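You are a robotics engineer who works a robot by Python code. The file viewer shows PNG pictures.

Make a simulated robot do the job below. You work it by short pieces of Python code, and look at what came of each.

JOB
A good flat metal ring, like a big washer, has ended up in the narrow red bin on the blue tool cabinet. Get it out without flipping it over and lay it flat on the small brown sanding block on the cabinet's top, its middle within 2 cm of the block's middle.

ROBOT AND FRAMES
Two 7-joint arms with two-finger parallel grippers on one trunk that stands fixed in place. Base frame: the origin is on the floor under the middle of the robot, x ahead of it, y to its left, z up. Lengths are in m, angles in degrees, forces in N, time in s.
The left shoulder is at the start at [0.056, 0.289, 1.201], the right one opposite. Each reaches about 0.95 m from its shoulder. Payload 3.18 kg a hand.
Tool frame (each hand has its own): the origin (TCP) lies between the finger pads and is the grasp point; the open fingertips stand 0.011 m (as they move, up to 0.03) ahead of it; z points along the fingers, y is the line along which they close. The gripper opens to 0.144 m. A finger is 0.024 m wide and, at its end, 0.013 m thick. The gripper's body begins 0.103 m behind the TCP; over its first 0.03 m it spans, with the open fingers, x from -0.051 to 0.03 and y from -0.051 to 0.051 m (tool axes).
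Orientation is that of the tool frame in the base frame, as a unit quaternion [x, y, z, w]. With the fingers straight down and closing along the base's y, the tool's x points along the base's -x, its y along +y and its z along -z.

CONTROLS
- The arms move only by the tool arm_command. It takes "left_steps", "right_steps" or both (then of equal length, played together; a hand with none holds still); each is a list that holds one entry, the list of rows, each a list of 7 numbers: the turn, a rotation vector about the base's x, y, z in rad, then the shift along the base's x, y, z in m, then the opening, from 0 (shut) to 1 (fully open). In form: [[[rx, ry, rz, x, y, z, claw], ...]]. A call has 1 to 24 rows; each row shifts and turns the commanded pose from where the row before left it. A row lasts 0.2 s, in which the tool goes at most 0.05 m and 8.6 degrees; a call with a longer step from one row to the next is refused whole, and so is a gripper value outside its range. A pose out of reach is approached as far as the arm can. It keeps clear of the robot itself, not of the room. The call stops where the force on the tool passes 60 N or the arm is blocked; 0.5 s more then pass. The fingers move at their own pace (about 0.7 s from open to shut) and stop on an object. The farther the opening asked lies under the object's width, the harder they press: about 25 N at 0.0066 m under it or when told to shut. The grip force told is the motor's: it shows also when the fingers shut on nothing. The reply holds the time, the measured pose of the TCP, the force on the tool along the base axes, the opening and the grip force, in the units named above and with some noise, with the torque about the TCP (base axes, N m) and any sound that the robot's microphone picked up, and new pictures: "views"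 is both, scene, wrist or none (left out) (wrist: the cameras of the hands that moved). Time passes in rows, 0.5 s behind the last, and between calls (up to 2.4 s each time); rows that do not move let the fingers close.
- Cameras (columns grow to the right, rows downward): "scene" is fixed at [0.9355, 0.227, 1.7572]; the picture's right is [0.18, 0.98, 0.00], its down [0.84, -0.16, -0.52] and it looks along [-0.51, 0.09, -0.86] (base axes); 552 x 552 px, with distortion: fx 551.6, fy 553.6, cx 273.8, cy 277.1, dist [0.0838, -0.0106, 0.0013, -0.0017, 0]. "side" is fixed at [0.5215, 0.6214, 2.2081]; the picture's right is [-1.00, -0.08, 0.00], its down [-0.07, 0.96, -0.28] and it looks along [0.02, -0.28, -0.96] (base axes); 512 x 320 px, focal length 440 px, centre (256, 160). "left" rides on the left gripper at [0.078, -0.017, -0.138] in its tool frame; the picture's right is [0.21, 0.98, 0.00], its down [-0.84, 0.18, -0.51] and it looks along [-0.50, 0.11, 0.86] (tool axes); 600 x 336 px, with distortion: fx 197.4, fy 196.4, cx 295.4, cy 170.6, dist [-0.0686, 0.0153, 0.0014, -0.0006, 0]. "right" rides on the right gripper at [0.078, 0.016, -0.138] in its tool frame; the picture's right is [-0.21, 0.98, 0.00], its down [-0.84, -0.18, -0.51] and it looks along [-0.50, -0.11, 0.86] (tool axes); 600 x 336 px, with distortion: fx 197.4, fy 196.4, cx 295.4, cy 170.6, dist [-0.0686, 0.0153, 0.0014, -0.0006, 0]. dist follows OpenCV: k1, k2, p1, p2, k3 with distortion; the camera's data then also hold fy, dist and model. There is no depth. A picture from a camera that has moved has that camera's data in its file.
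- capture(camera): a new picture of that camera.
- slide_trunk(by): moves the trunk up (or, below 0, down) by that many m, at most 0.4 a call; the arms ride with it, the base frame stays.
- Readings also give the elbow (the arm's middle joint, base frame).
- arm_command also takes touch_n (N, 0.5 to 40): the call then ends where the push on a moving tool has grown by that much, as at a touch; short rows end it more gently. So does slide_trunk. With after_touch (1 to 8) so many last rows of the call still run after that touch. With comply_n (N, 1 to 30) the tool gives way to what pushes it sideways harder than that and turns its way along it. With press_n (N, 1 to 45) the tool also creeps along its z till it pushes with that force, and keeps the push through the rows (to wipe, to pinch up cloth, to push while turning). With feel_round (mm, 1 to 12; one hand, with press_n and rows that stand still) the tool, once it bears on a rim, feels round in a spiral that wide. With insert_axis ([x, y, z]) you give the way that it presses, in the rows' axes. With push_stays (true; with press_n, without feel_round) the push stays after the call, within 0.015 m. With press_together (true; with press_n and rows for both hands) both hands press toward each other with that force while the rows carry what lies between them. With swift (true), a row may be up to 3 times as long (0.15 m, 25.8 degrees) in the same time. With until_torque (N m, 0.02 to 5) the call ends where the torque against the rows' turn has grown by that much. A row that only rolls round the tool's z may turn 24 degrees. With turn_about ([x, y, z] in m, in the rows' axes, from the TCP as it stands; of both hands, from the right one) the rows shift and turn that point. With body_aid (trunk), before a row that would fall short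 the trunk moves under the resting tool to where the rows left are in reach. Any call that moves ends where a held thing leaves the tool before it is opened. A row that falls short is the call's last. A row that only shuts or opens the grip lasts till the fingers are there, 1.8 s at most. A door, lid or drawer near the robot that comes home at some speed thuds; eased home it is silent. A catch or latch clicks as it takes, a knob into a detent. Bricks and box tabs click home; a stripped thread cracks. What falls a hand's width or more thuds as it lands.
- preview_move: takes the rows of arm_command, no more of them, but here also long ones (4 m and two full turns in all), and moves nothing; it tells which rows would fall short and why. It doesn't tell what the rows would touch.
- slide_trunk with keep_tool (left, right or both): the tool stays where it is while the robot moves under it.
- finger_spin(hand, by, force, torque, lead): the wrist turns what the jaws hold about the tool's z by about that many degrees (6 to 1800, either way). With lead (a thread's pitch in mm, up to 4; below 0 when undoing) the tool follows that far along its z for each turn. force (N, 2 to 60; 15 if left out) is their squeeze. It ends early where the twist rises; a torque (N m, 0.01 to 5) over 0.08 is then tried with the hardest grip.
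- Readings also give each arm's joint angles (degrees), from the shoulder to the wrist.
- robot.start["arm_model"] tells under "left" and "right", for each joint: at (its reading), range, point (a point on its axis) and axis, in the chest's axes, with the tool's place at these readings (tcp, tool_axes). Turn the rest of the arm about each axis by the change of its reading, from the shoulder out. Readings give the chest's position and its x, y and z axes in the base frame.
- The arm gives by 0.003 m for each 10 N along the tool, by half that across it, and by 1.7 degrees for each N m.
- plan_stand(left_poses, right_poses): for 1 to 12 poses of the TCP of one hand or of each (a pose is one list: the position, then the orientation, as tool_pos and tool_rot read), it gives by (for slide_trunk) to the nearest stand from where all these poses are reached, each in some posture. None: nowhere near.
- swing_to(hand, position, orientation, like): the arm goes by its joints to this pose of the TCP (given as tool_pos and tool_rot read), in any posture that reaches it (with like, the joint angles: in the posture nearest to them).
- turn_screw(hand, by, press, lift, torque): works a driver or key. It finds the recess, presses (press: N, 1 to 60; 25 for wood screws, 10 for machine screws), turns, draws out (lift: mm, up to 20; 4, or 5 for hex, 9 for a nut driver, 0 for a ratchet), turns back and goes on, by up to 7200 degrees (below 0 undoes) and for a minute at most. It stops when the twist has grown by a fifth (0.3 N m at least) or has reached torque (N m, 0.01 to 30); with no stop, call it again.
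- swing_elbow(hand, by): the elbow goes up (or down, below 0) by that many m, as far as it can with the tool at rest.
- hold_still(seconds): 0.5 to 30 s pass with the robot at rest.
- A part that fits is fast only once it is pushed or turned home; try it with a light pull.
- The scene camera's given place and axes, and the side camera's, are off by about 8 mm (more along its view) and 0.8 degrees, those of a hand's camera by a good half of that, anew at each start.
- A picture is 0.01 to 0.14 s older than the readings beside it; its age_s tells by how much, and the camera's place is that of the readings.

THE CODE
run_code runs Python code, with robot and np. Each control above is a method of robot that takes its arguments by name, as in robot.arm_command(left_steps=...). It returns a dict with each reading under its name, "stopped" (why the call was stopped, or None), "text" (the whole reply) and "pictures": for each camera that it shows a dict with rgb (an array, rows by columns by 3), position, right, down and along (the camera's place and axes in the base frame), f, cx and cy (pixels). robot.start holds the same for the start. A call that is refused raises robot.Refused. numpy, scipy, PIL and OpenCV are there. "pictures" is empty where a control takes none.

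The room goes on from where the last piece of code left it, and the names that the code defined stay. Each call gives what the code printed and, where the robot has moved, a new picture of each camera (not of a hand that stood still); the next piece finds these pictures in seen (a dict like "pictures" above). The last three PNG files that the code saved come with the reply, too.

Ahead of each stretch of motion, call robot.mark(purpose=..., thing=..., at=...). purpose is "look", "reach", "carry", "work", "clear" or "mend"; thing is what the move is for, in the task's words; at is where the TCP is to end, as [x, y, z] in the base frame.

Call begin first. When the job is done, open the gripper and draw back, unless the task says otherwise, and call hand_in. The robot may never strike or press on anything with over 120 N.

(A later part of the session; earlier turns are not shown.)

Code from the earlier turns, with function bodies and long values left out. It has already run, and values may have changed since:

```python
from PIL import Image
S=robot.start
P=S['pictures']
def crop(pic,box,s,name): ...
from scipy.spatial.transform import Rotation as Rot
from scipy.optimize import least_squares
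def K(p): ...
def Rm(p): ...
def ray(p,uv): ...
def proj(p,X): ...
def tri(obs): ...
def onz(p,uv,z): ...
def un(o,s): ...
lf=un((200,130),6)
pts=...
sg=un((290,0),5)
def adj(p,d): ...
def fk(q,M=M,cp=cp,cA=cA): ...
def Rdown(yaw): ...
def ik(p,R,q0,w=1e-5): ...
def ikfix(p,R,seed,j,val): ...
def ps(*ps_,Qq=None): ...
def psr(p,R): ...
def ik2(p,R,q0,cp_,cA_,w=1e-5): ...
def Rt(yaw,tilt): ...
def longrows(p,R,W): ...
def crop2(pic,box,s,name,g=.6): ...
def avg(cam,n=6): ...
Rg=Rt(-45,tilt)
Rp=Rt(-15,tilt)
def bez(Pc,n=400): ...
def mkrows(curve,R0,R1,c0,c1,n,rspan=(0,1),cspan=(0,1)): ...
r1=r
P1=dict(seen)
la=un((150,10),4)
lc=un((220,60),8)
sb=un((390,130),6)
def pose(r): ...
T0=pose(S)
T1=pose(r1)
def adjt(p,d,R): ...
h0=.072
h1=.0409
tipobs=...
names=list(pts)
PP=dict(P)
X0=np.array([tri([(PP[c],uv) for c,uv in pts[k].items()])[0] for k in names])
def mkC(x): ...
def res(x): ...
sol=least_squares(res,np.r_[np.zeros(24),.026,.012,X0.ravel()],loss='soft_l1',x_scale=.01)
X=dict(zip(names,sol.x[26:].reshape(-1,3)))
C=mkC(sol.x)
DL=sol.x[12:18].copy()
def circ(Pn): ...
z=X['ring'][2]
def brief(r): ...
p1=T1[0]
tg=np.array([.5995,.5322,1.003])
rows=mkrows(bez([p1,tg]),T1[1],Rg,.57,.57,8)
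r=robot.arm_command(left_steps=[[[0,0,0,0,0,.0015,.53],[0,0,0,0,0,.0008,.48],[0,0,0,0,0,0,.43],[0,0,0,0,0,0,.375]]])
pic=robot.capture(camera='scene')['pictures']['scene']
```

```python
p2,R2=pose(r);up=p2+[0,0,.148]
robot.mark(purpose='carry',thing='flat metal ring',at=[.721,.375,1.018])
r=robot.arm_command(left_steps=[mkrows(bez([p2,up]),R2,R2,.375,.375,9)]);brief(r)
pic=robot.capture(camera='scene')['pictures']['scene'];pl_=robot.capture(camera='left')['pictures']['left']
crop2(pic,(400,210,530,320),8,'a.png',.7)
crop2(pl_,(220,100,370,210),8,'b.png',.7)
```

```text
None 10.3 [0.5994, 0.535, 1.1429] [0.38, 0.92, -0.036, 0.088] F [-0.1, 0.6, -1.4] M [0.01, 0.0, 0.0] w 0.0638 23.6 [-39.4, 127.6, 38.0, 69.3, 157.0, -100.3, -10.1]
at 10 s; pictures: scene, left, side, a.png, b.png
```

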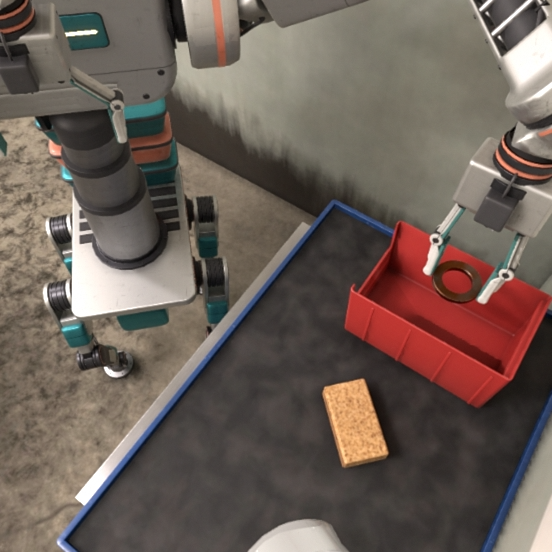

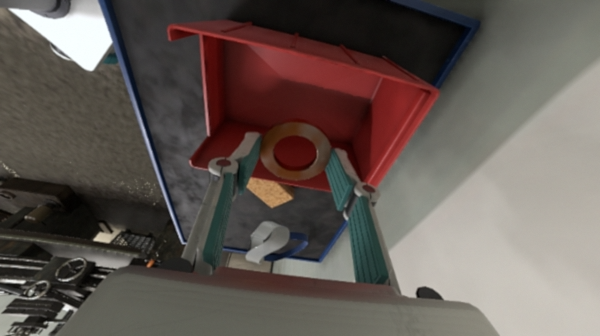

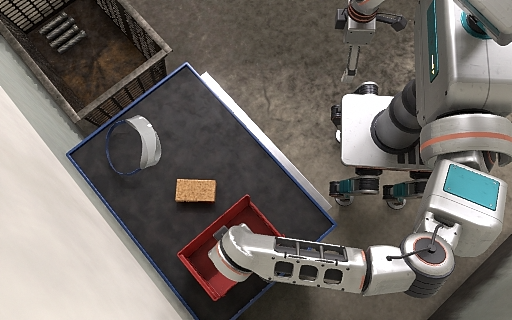

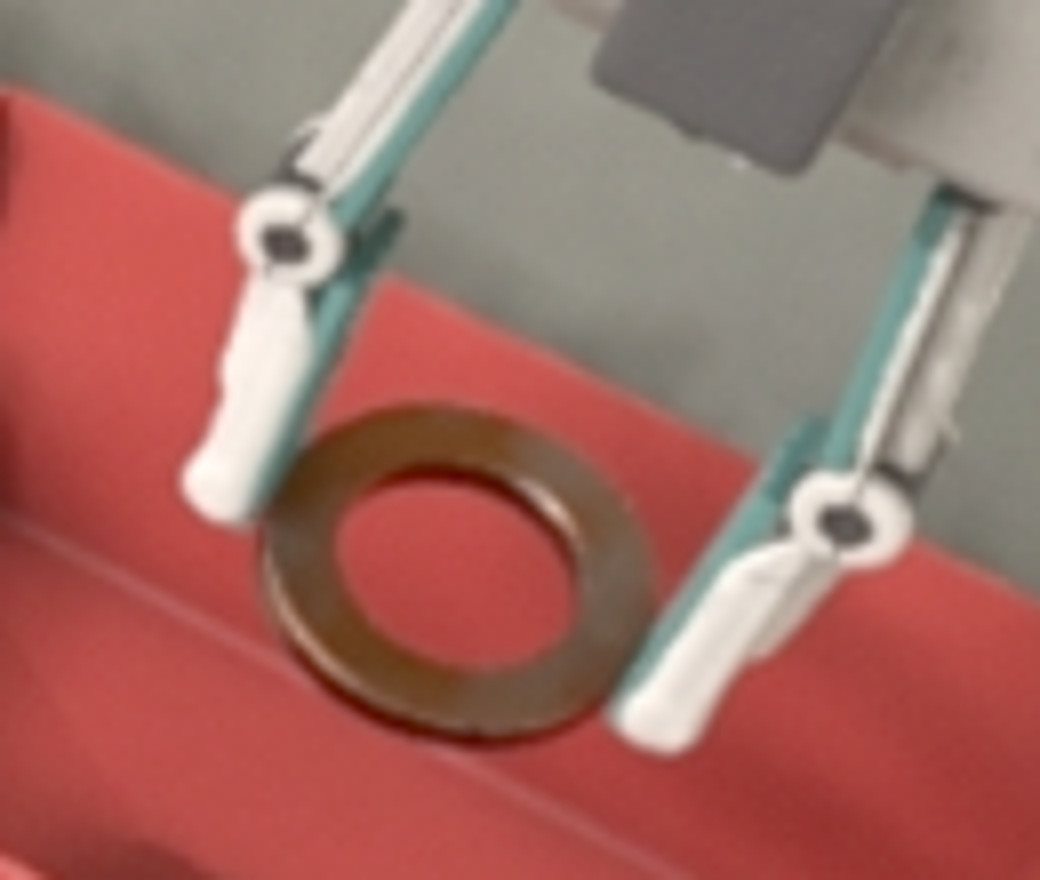

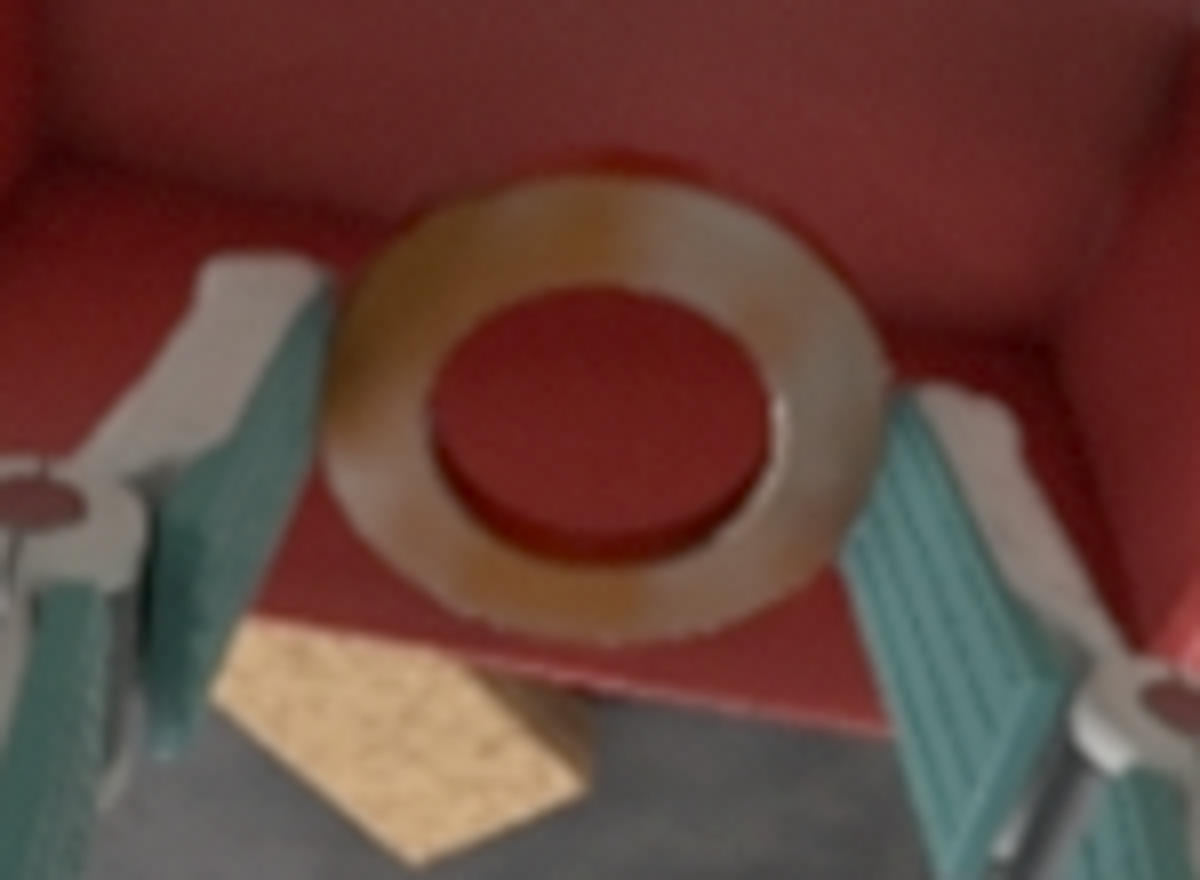

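```python
p3,R3=pose(r);cl=adjt(pl_,DL,R3);lb=un((220,100),8);sa=un((400,210),8)
obs=[(cl,lb(*a),0) for a in[(323,430),(600,173),(890,390),(610,643),(400,237),(800,238),(400,568),(800,582)]]+[(cl,lb(*a),1) for a in[(427,420),(597,285),(778,420),(600,567)]]
obs+=[(C['scene'],sa(*a),0) for a in[(430,402),(268,540),(657,600),(480,732)]]+[(C['scene'],sa(*a),1) for a in[(335,545),(437,463),(582,585),(478,669)]]
def fr(x):
    n=np.array([x[3],x[4],1]);n/=np.linalg.norm(n);o_=[]
    for c,uv,k in obs:
        o,v=ray(c,uv);h=o+v*((x[:3]-o)@n)/(v@n);o_.append(np.linalg.norm(h-x[:3])-(.0321,.0198)[k])
    return o_
s=least_squares(fr,[.601,.533,1.118,0,0]);print(s.x,np.degrees(s.x[3:]),np.abs(s.fun).max())
off=R3.inv().apply(s.x[:3]-p3);print('ring top centre in tool',off)
Bc=np.array([.7234,.3748,.987])
place=Bc+[0,0,.006]-Rp.apply(off);print(place)
hov=place+[0,0,.012]
cv_=bez([p3,[.65,.45,1.15],[.705,.375,1.17],[hov[0],hov[1],1.12],hov])
rows=mkrows(cv_,R3,Rp,.375,.375,14,(0,.65))
pp=p3+np.cumsum(np.array(rows)[:,3:6],0)
for a in pp:print(a,'beyond wall',round(((a[0]-.57)-(a[1]-.399))*.707,3),'over rim',round(a[2]-.031-1.084,3))
print(robot.preview_move(left_steps=[rows+[[0,0,0,0,0,-.016,.375]]])['text'])
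print(robot.preview_move(left_steps=[rows+[[0,0,0,0.004,0,-.016,.375]]])['text'])
```

```text
[ 0.6017  0.5314  1.1177 -0.0048  0.0073] [-0.273   0.4206] 0.001178843618583919
ring top centre in tool [ 0.0007 -0.001   0.0255]
[0.7196 0.3768 1.0182]
[0.6012 0.5319 1.1432] beyond wall -0.072 over rim 0.028
[0.6067 0.5229 1.144 ] beyond wall -0.062 over rim 0.029
[0.6156 0.5084 1.1455] beyond wall -0.045 over rim 0.03
[0.6278 0.4893 1.1475] beyond wall -0.023 over rim 0.033
[0.6428 0.4667 1.1496] beyond wall 0.004 over rim 0.035
[0.6601 0.4418 1.1503] beyond wall 0.033 over rim 0.035
[0.6792 0.4165 1.147 ] beyond wall 0.065 over rim 0.032
[0.698  0.3944 1.1343] beyond wall 0.094 over rim 0.019
[0.7108 0.382  1.1102] beyond wall 0.112 over rim -0.005
[0.7166 0.3779 1.084 ] beyond wall 0.119 over rim -0.031
[0.7187 0.377  1.0614] beyond wall 0.121 over rim -0.054
[0.7194 0.3768 1.0444] beyond wall 0.121 over rim -0.071
[0.7196 0.3768 1.0338] beyond wall 0.121 over rim -0.081
[0.7196 0.3768 1.0302] beyond wall 0.121 over rim -0.085
every row is in reach
every row is in reach
at 10 s; pictures: scene, side
```

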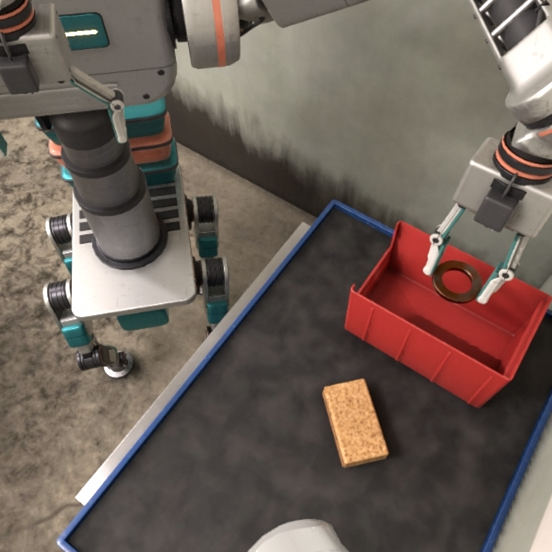

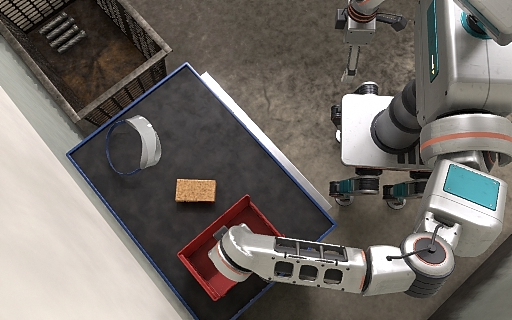

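```python
robot.mark(purpose='carry',thing='flat metal ring, onto the sanding block',at=[float(v) for v in place])
r=robot.arm_command(left_steps=[rows]);brief(r)
pic=robot.capture(camera='scene')['pictures']['scene'];pl_=robot.capture(camera='left')['pictures']['left']
crop2(pic,(290,360,420,480),8,'a.png',.8)
crop2(pl_,(220,70,370,210),8,'b.png',.8)
```

```text
None 13.5 [0.7193, 0.3765, 1.0307] [0.132, 0.986, -0.011, 0.098] F [0.6, -0.1, -0.8] M [-0.01, 0.01, -0.01] w 0.0638 23.6 [-64.3, 144.9, 54.4, 63.6, 139.7, -82.6, 29.0]
at 14 s; pictures: scene, left, side, a.png, b.png
```

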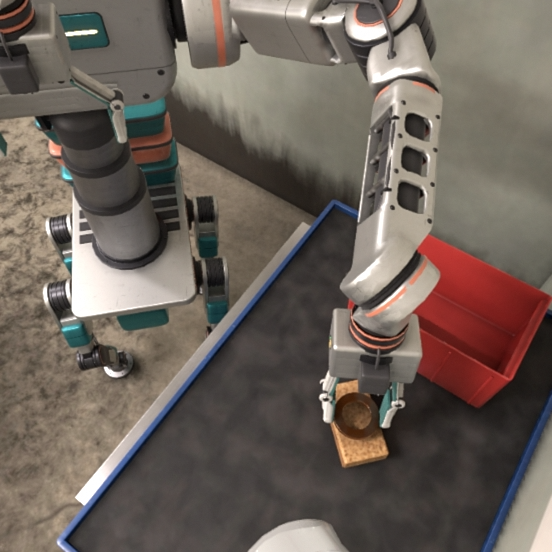

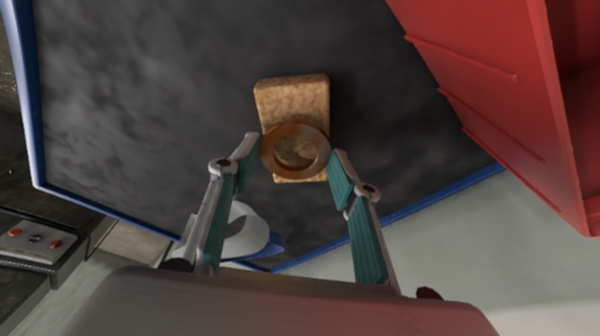

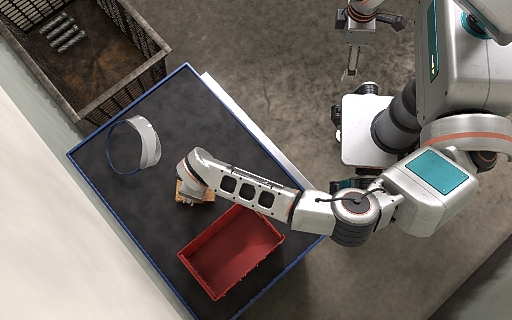

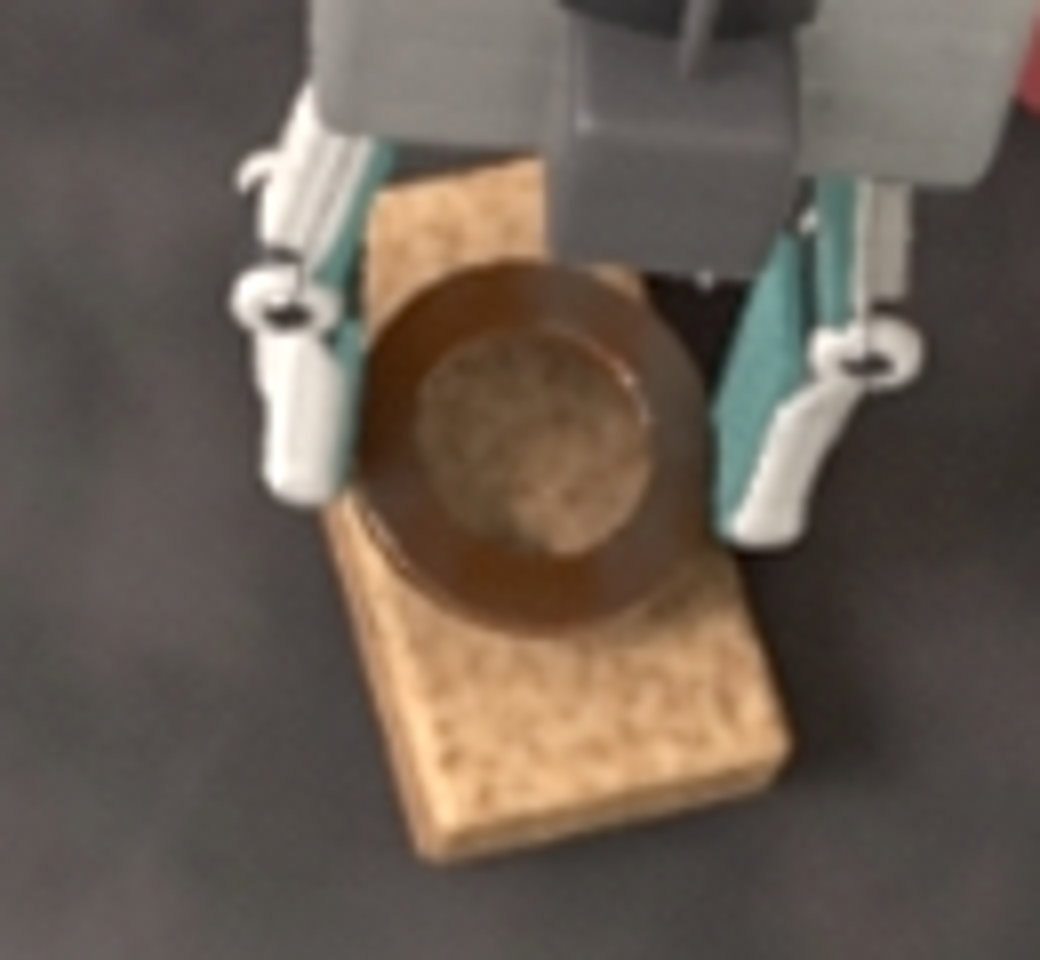

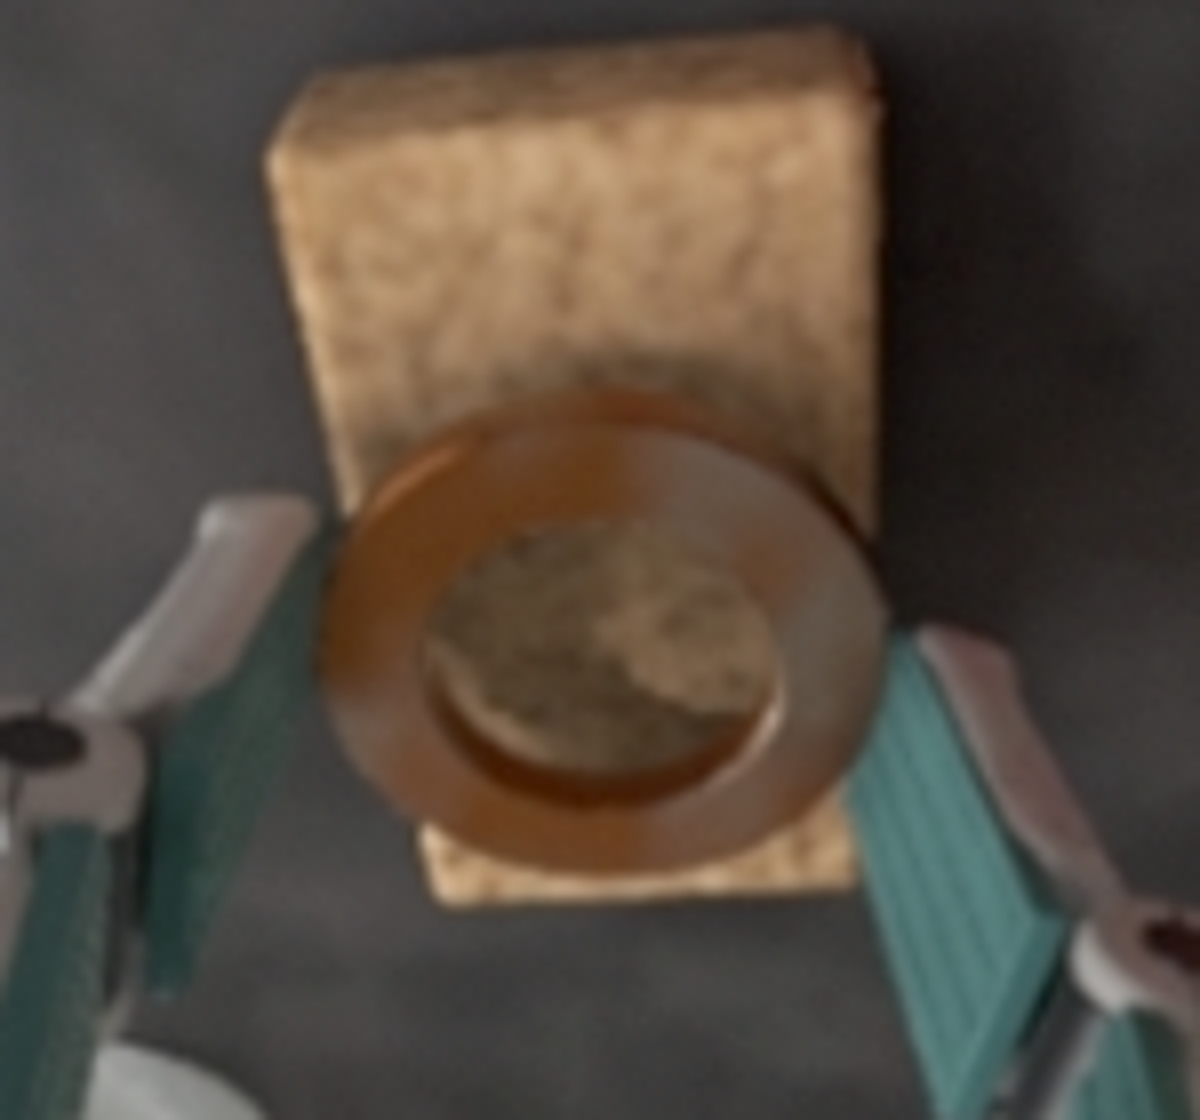

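```python
p4,R4=pose(r);cl=adjt(pl_,DL,R4);lb=un((220,70),8)
cs=np.array([onz(cl,lb(*a),.987) for a in[(268,160),(880,85),(865,885),(440,908)]]);print(cs,cs.mean(0))
rc=p4+R4.apply(off);d=cs.mean(0)-rc;print('ring',rc,d)
if np.linalg.norm(d[:2])<.005:
    r=robot.arm_command(left_steps=[[[0,0,0,0,0,-.002,.375]]*3+[[0,0,0,0,0,-.0013,.375]]*10],touch_n=2);brief(r)
    pic=robot.capture(camera='scene')['pictures']['scene'];pl_=robot.capture(camera='left')['pictures']['left']
    crop2(pic,(290,360,420,480),6,'a.png',.8)
    crop2(pl_,(220,70,370,210),6,'b.png',.8)
```

```text
[[0.6707 0.342  0.987 ]
 [0.666  0.4028 0.987 ]
 [0.7746 0.4068 0.987 ]
 [0.7784 0.3461 0.987 ]] [0.7224 0.3744 0.987 ]
ring [0.7233 0.3745 1.0056] [-0.0009 -0.0001 -0.0186]
stopped in row 9 (left hand): the force on the tool changed by as much as was asked; the commanded pose now lies on the row's line, as far along as the tool got 15.7 [0.7192, 0.3766, 1.0206] [0.132, 0.986, -0.013, 0.099] F [1.0, -0.9, 0.8] M [-0.08, -0.04, 0.05] w 0.0638 23.5 [-65.1, 144.9, 54.2, 63.7, 139.1, -81.5, 28.6]
   stopped in row 9 (left hand): the force on the tool changed by as much as was asked; the commanded pose now lies on the row's line, as far along as the tool got
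at 16 s; pictures: scene, left, side, a.png, b.png
```

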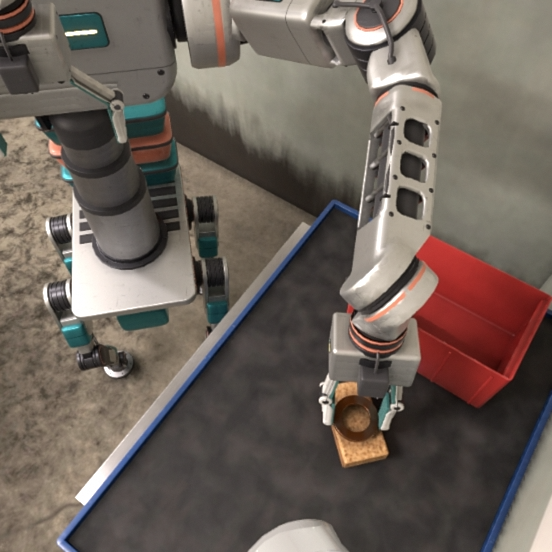

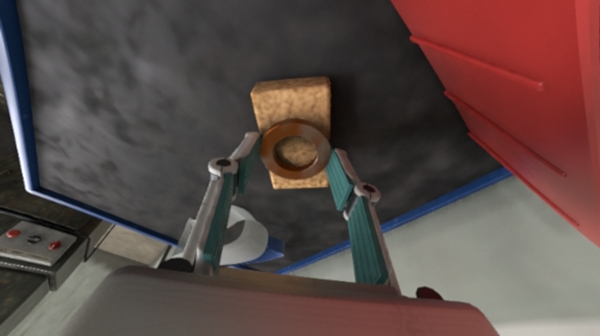

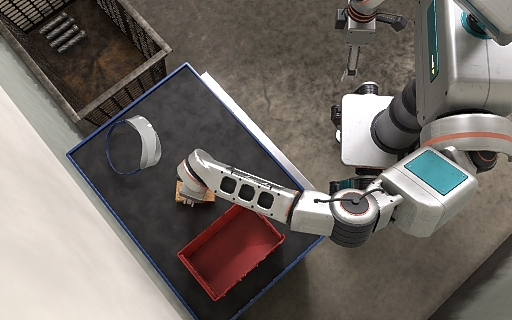

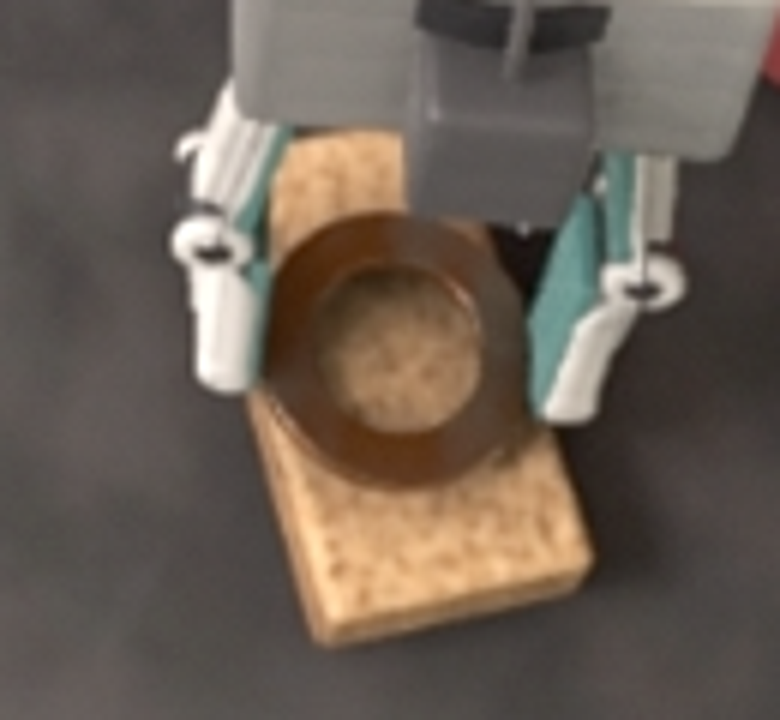

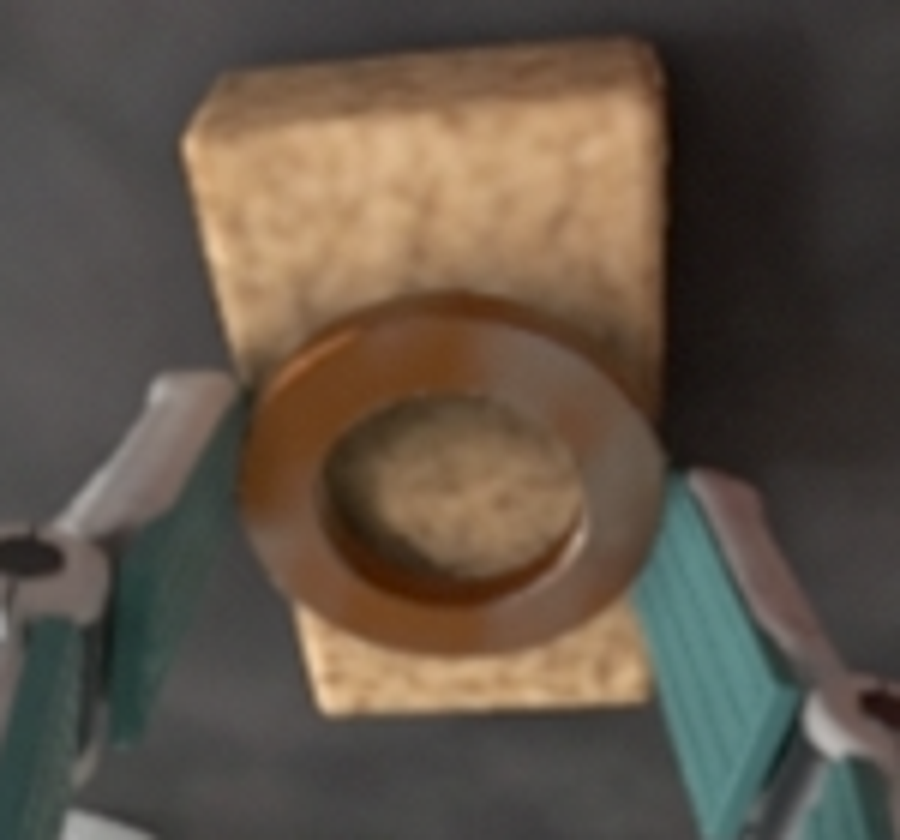

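```python
p5,R5=pose(r);end=np.array([.655,.385,1.17])
rows=[[0,0,0,0,0,0,.58]]+mkrows(bez([p5,p5+[-.008,0,.09],end]),R5,R5,.58,1,8,(0,1),(.1,.9))
txt=robot.preview_move(left_steps=[rows])['text'];print(txt)
if 'every row' in txt:
    robot.mark(purpose='clear',thing='flat metal ring on the sanding block',at=[float(v) for v in end])
    r=robot.arm_command(left_steps=[rows]);brief(r)
    pic=robot.capture(camera='scene')['pictures']['scene'];ps_=robot.capture(camera='side')['pictures']['side'];pl_=robot.capture(camera='left')['pictures']['left']
    crop2(pic,(290,360,420,480),8,'a.png',.8)
    crop2(pl_,(240,70,370,180),8,'b.png',.8)
    Image.fromarray(((pic['rgb'].astype(int)+P['scene']['rgb'])//2).astype(np.uint8)).resize((1104,1104)).save('c.png')
```

```text
every row is in reach
None 18.8 [0.6561, 0.3841, 1.1699] [0.131, 0.987, -0.01, 0.096] F [-0.2, -0.2, 0.1] M [-0.01, 0.02, -0.06] w 0.1435 0.0 [-47.3, 140.2, 53.3, 72.3, 149.4, -98.4, 38.2]
at 19 s; pictures: scene, left, side, a.png, b.png, c.png
```

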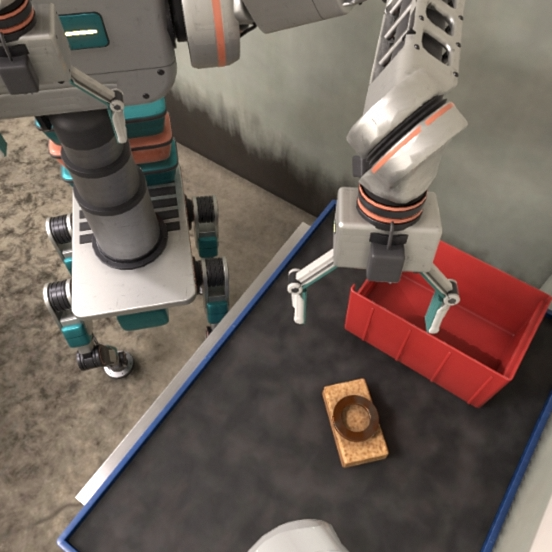

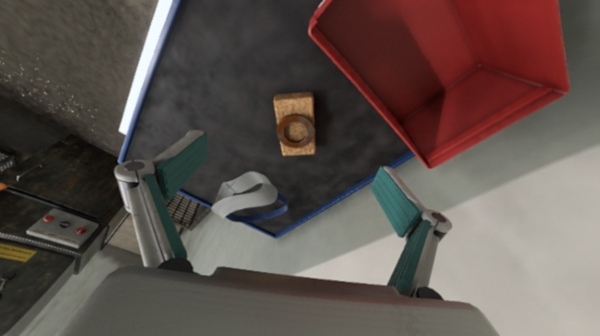

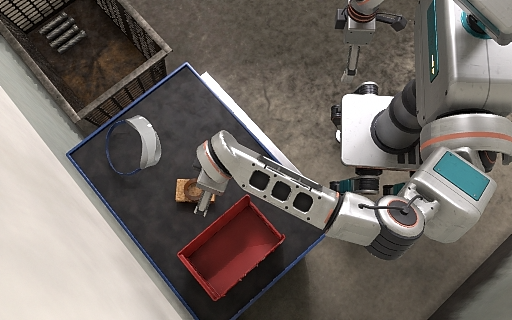

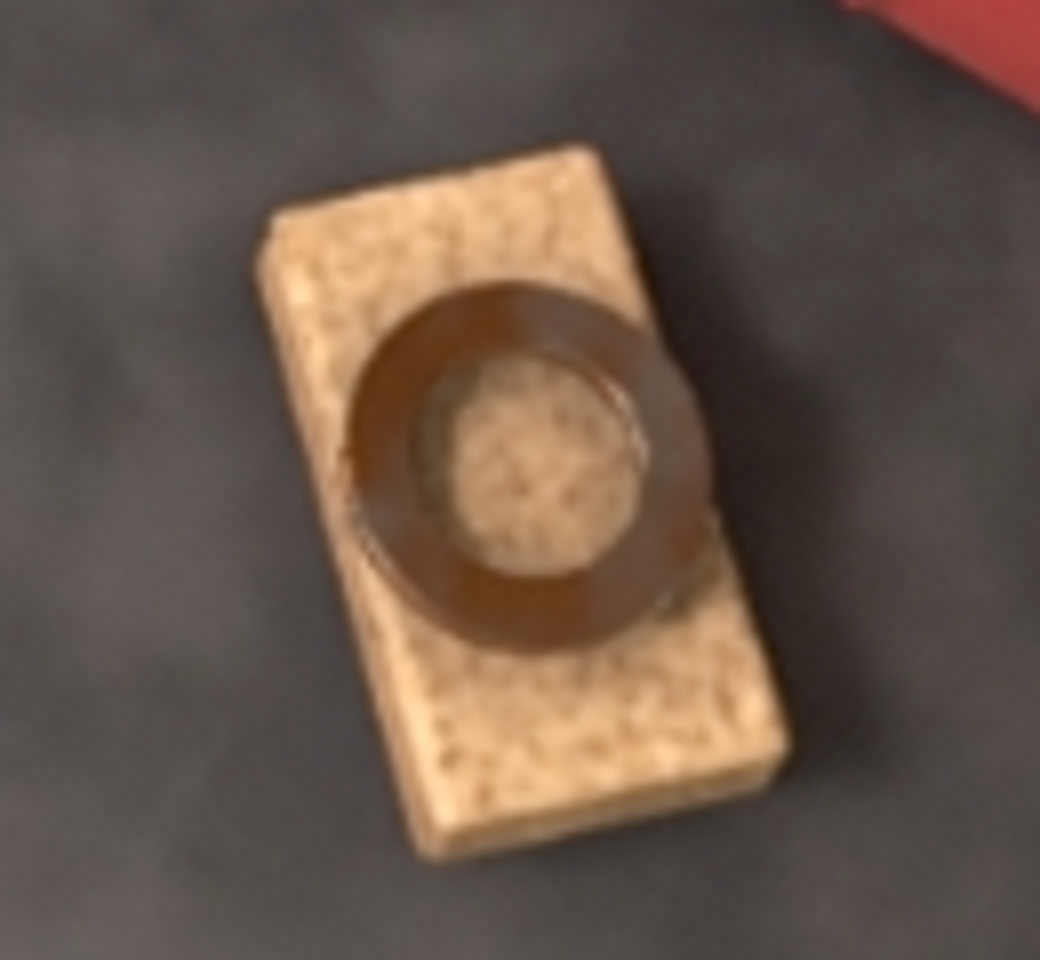

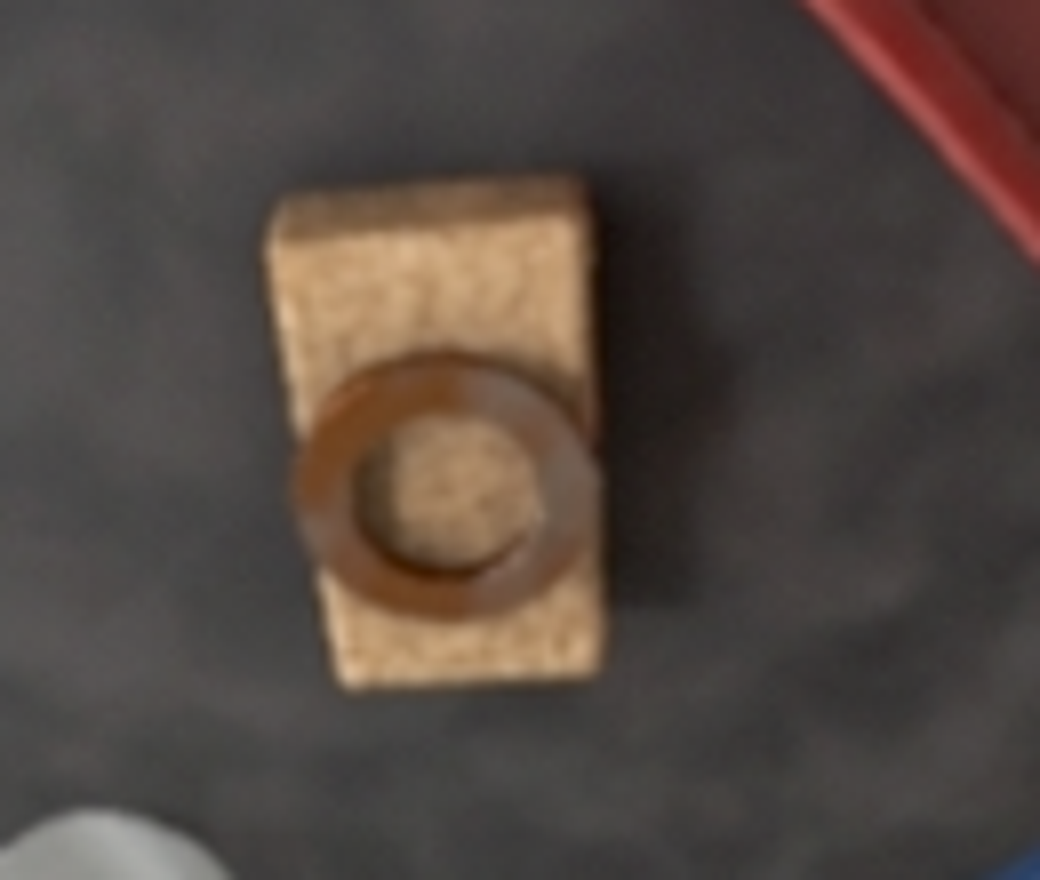

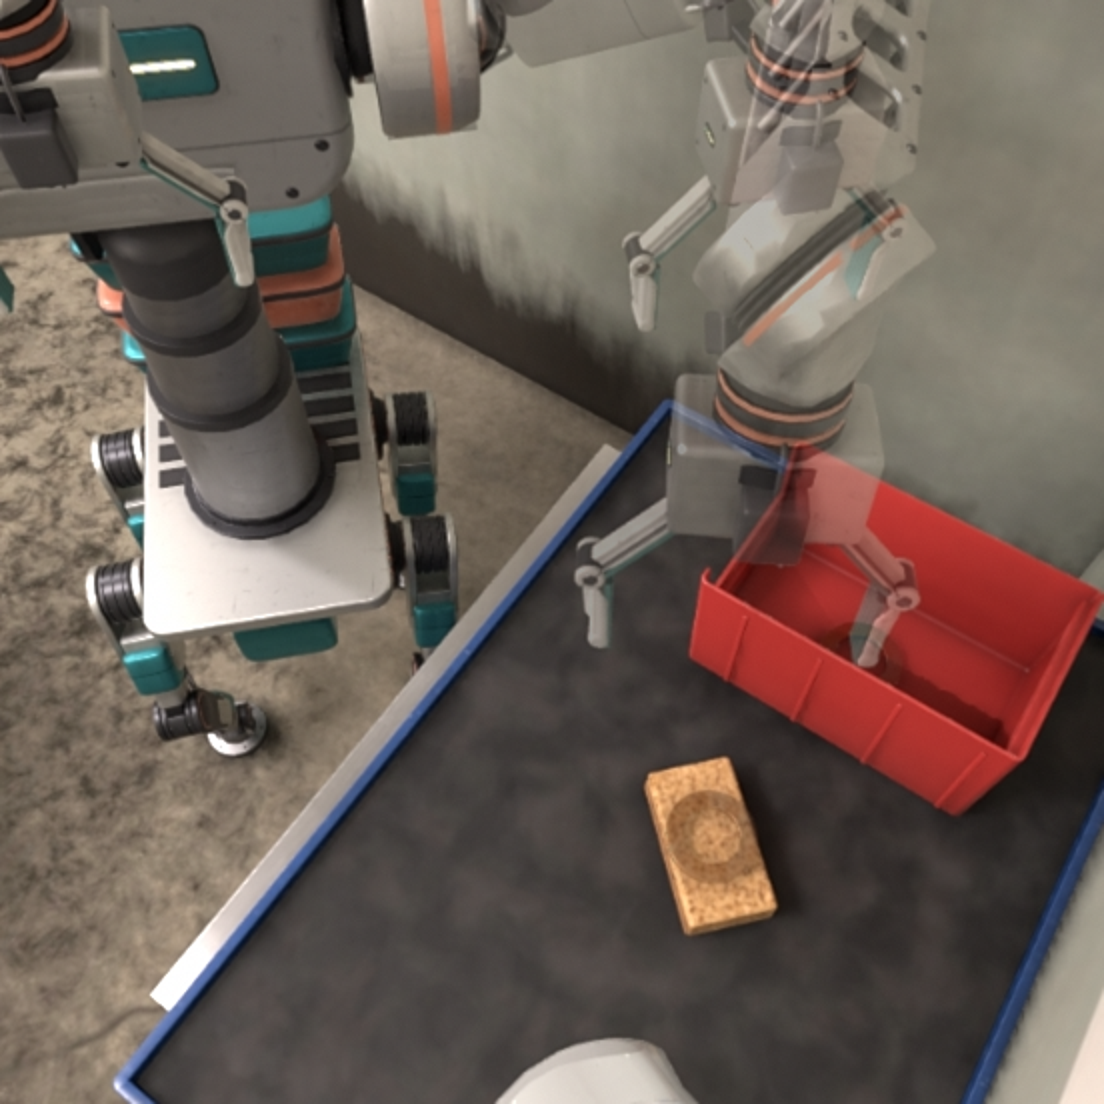

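```python
sa=un((290,360),8);lb=un((240,70),8);cl=adjt(pl_,DL,pose(r)[1])
for c,u,cor,rim in((C['scene'],sa,[(272,212),(595,140),(792,752),(440,835)],[(347,460),(515,280),(712,470),(540,650)]),(cl,lb,[(268,243),(590,210),(603,678),(342,690)],[(295,490),(445,360),(598,490),(447,620)])):
    b=np.mean([onz(c,u(*a),.989) for a in cor],0);m,dia=circ([onz(c,u(*a),.995) for a in rim])
    print(b,m,round(dia,4),'offset mm',round(1000*np.linalg.norm(m-b[:2]),1))
```

```text
[0.7229 0.3751 0.989 ] [0.7229 0.3757] 0.0635 offset mm 0.6
[0.721  0.3763 0.989 ] [0.7222 0.3752] 0.0631 offset mm 1.6
at 19 s; pictures: none, as the robot has not moved
```

Request:
hand_in()

```text
Handed in.
```

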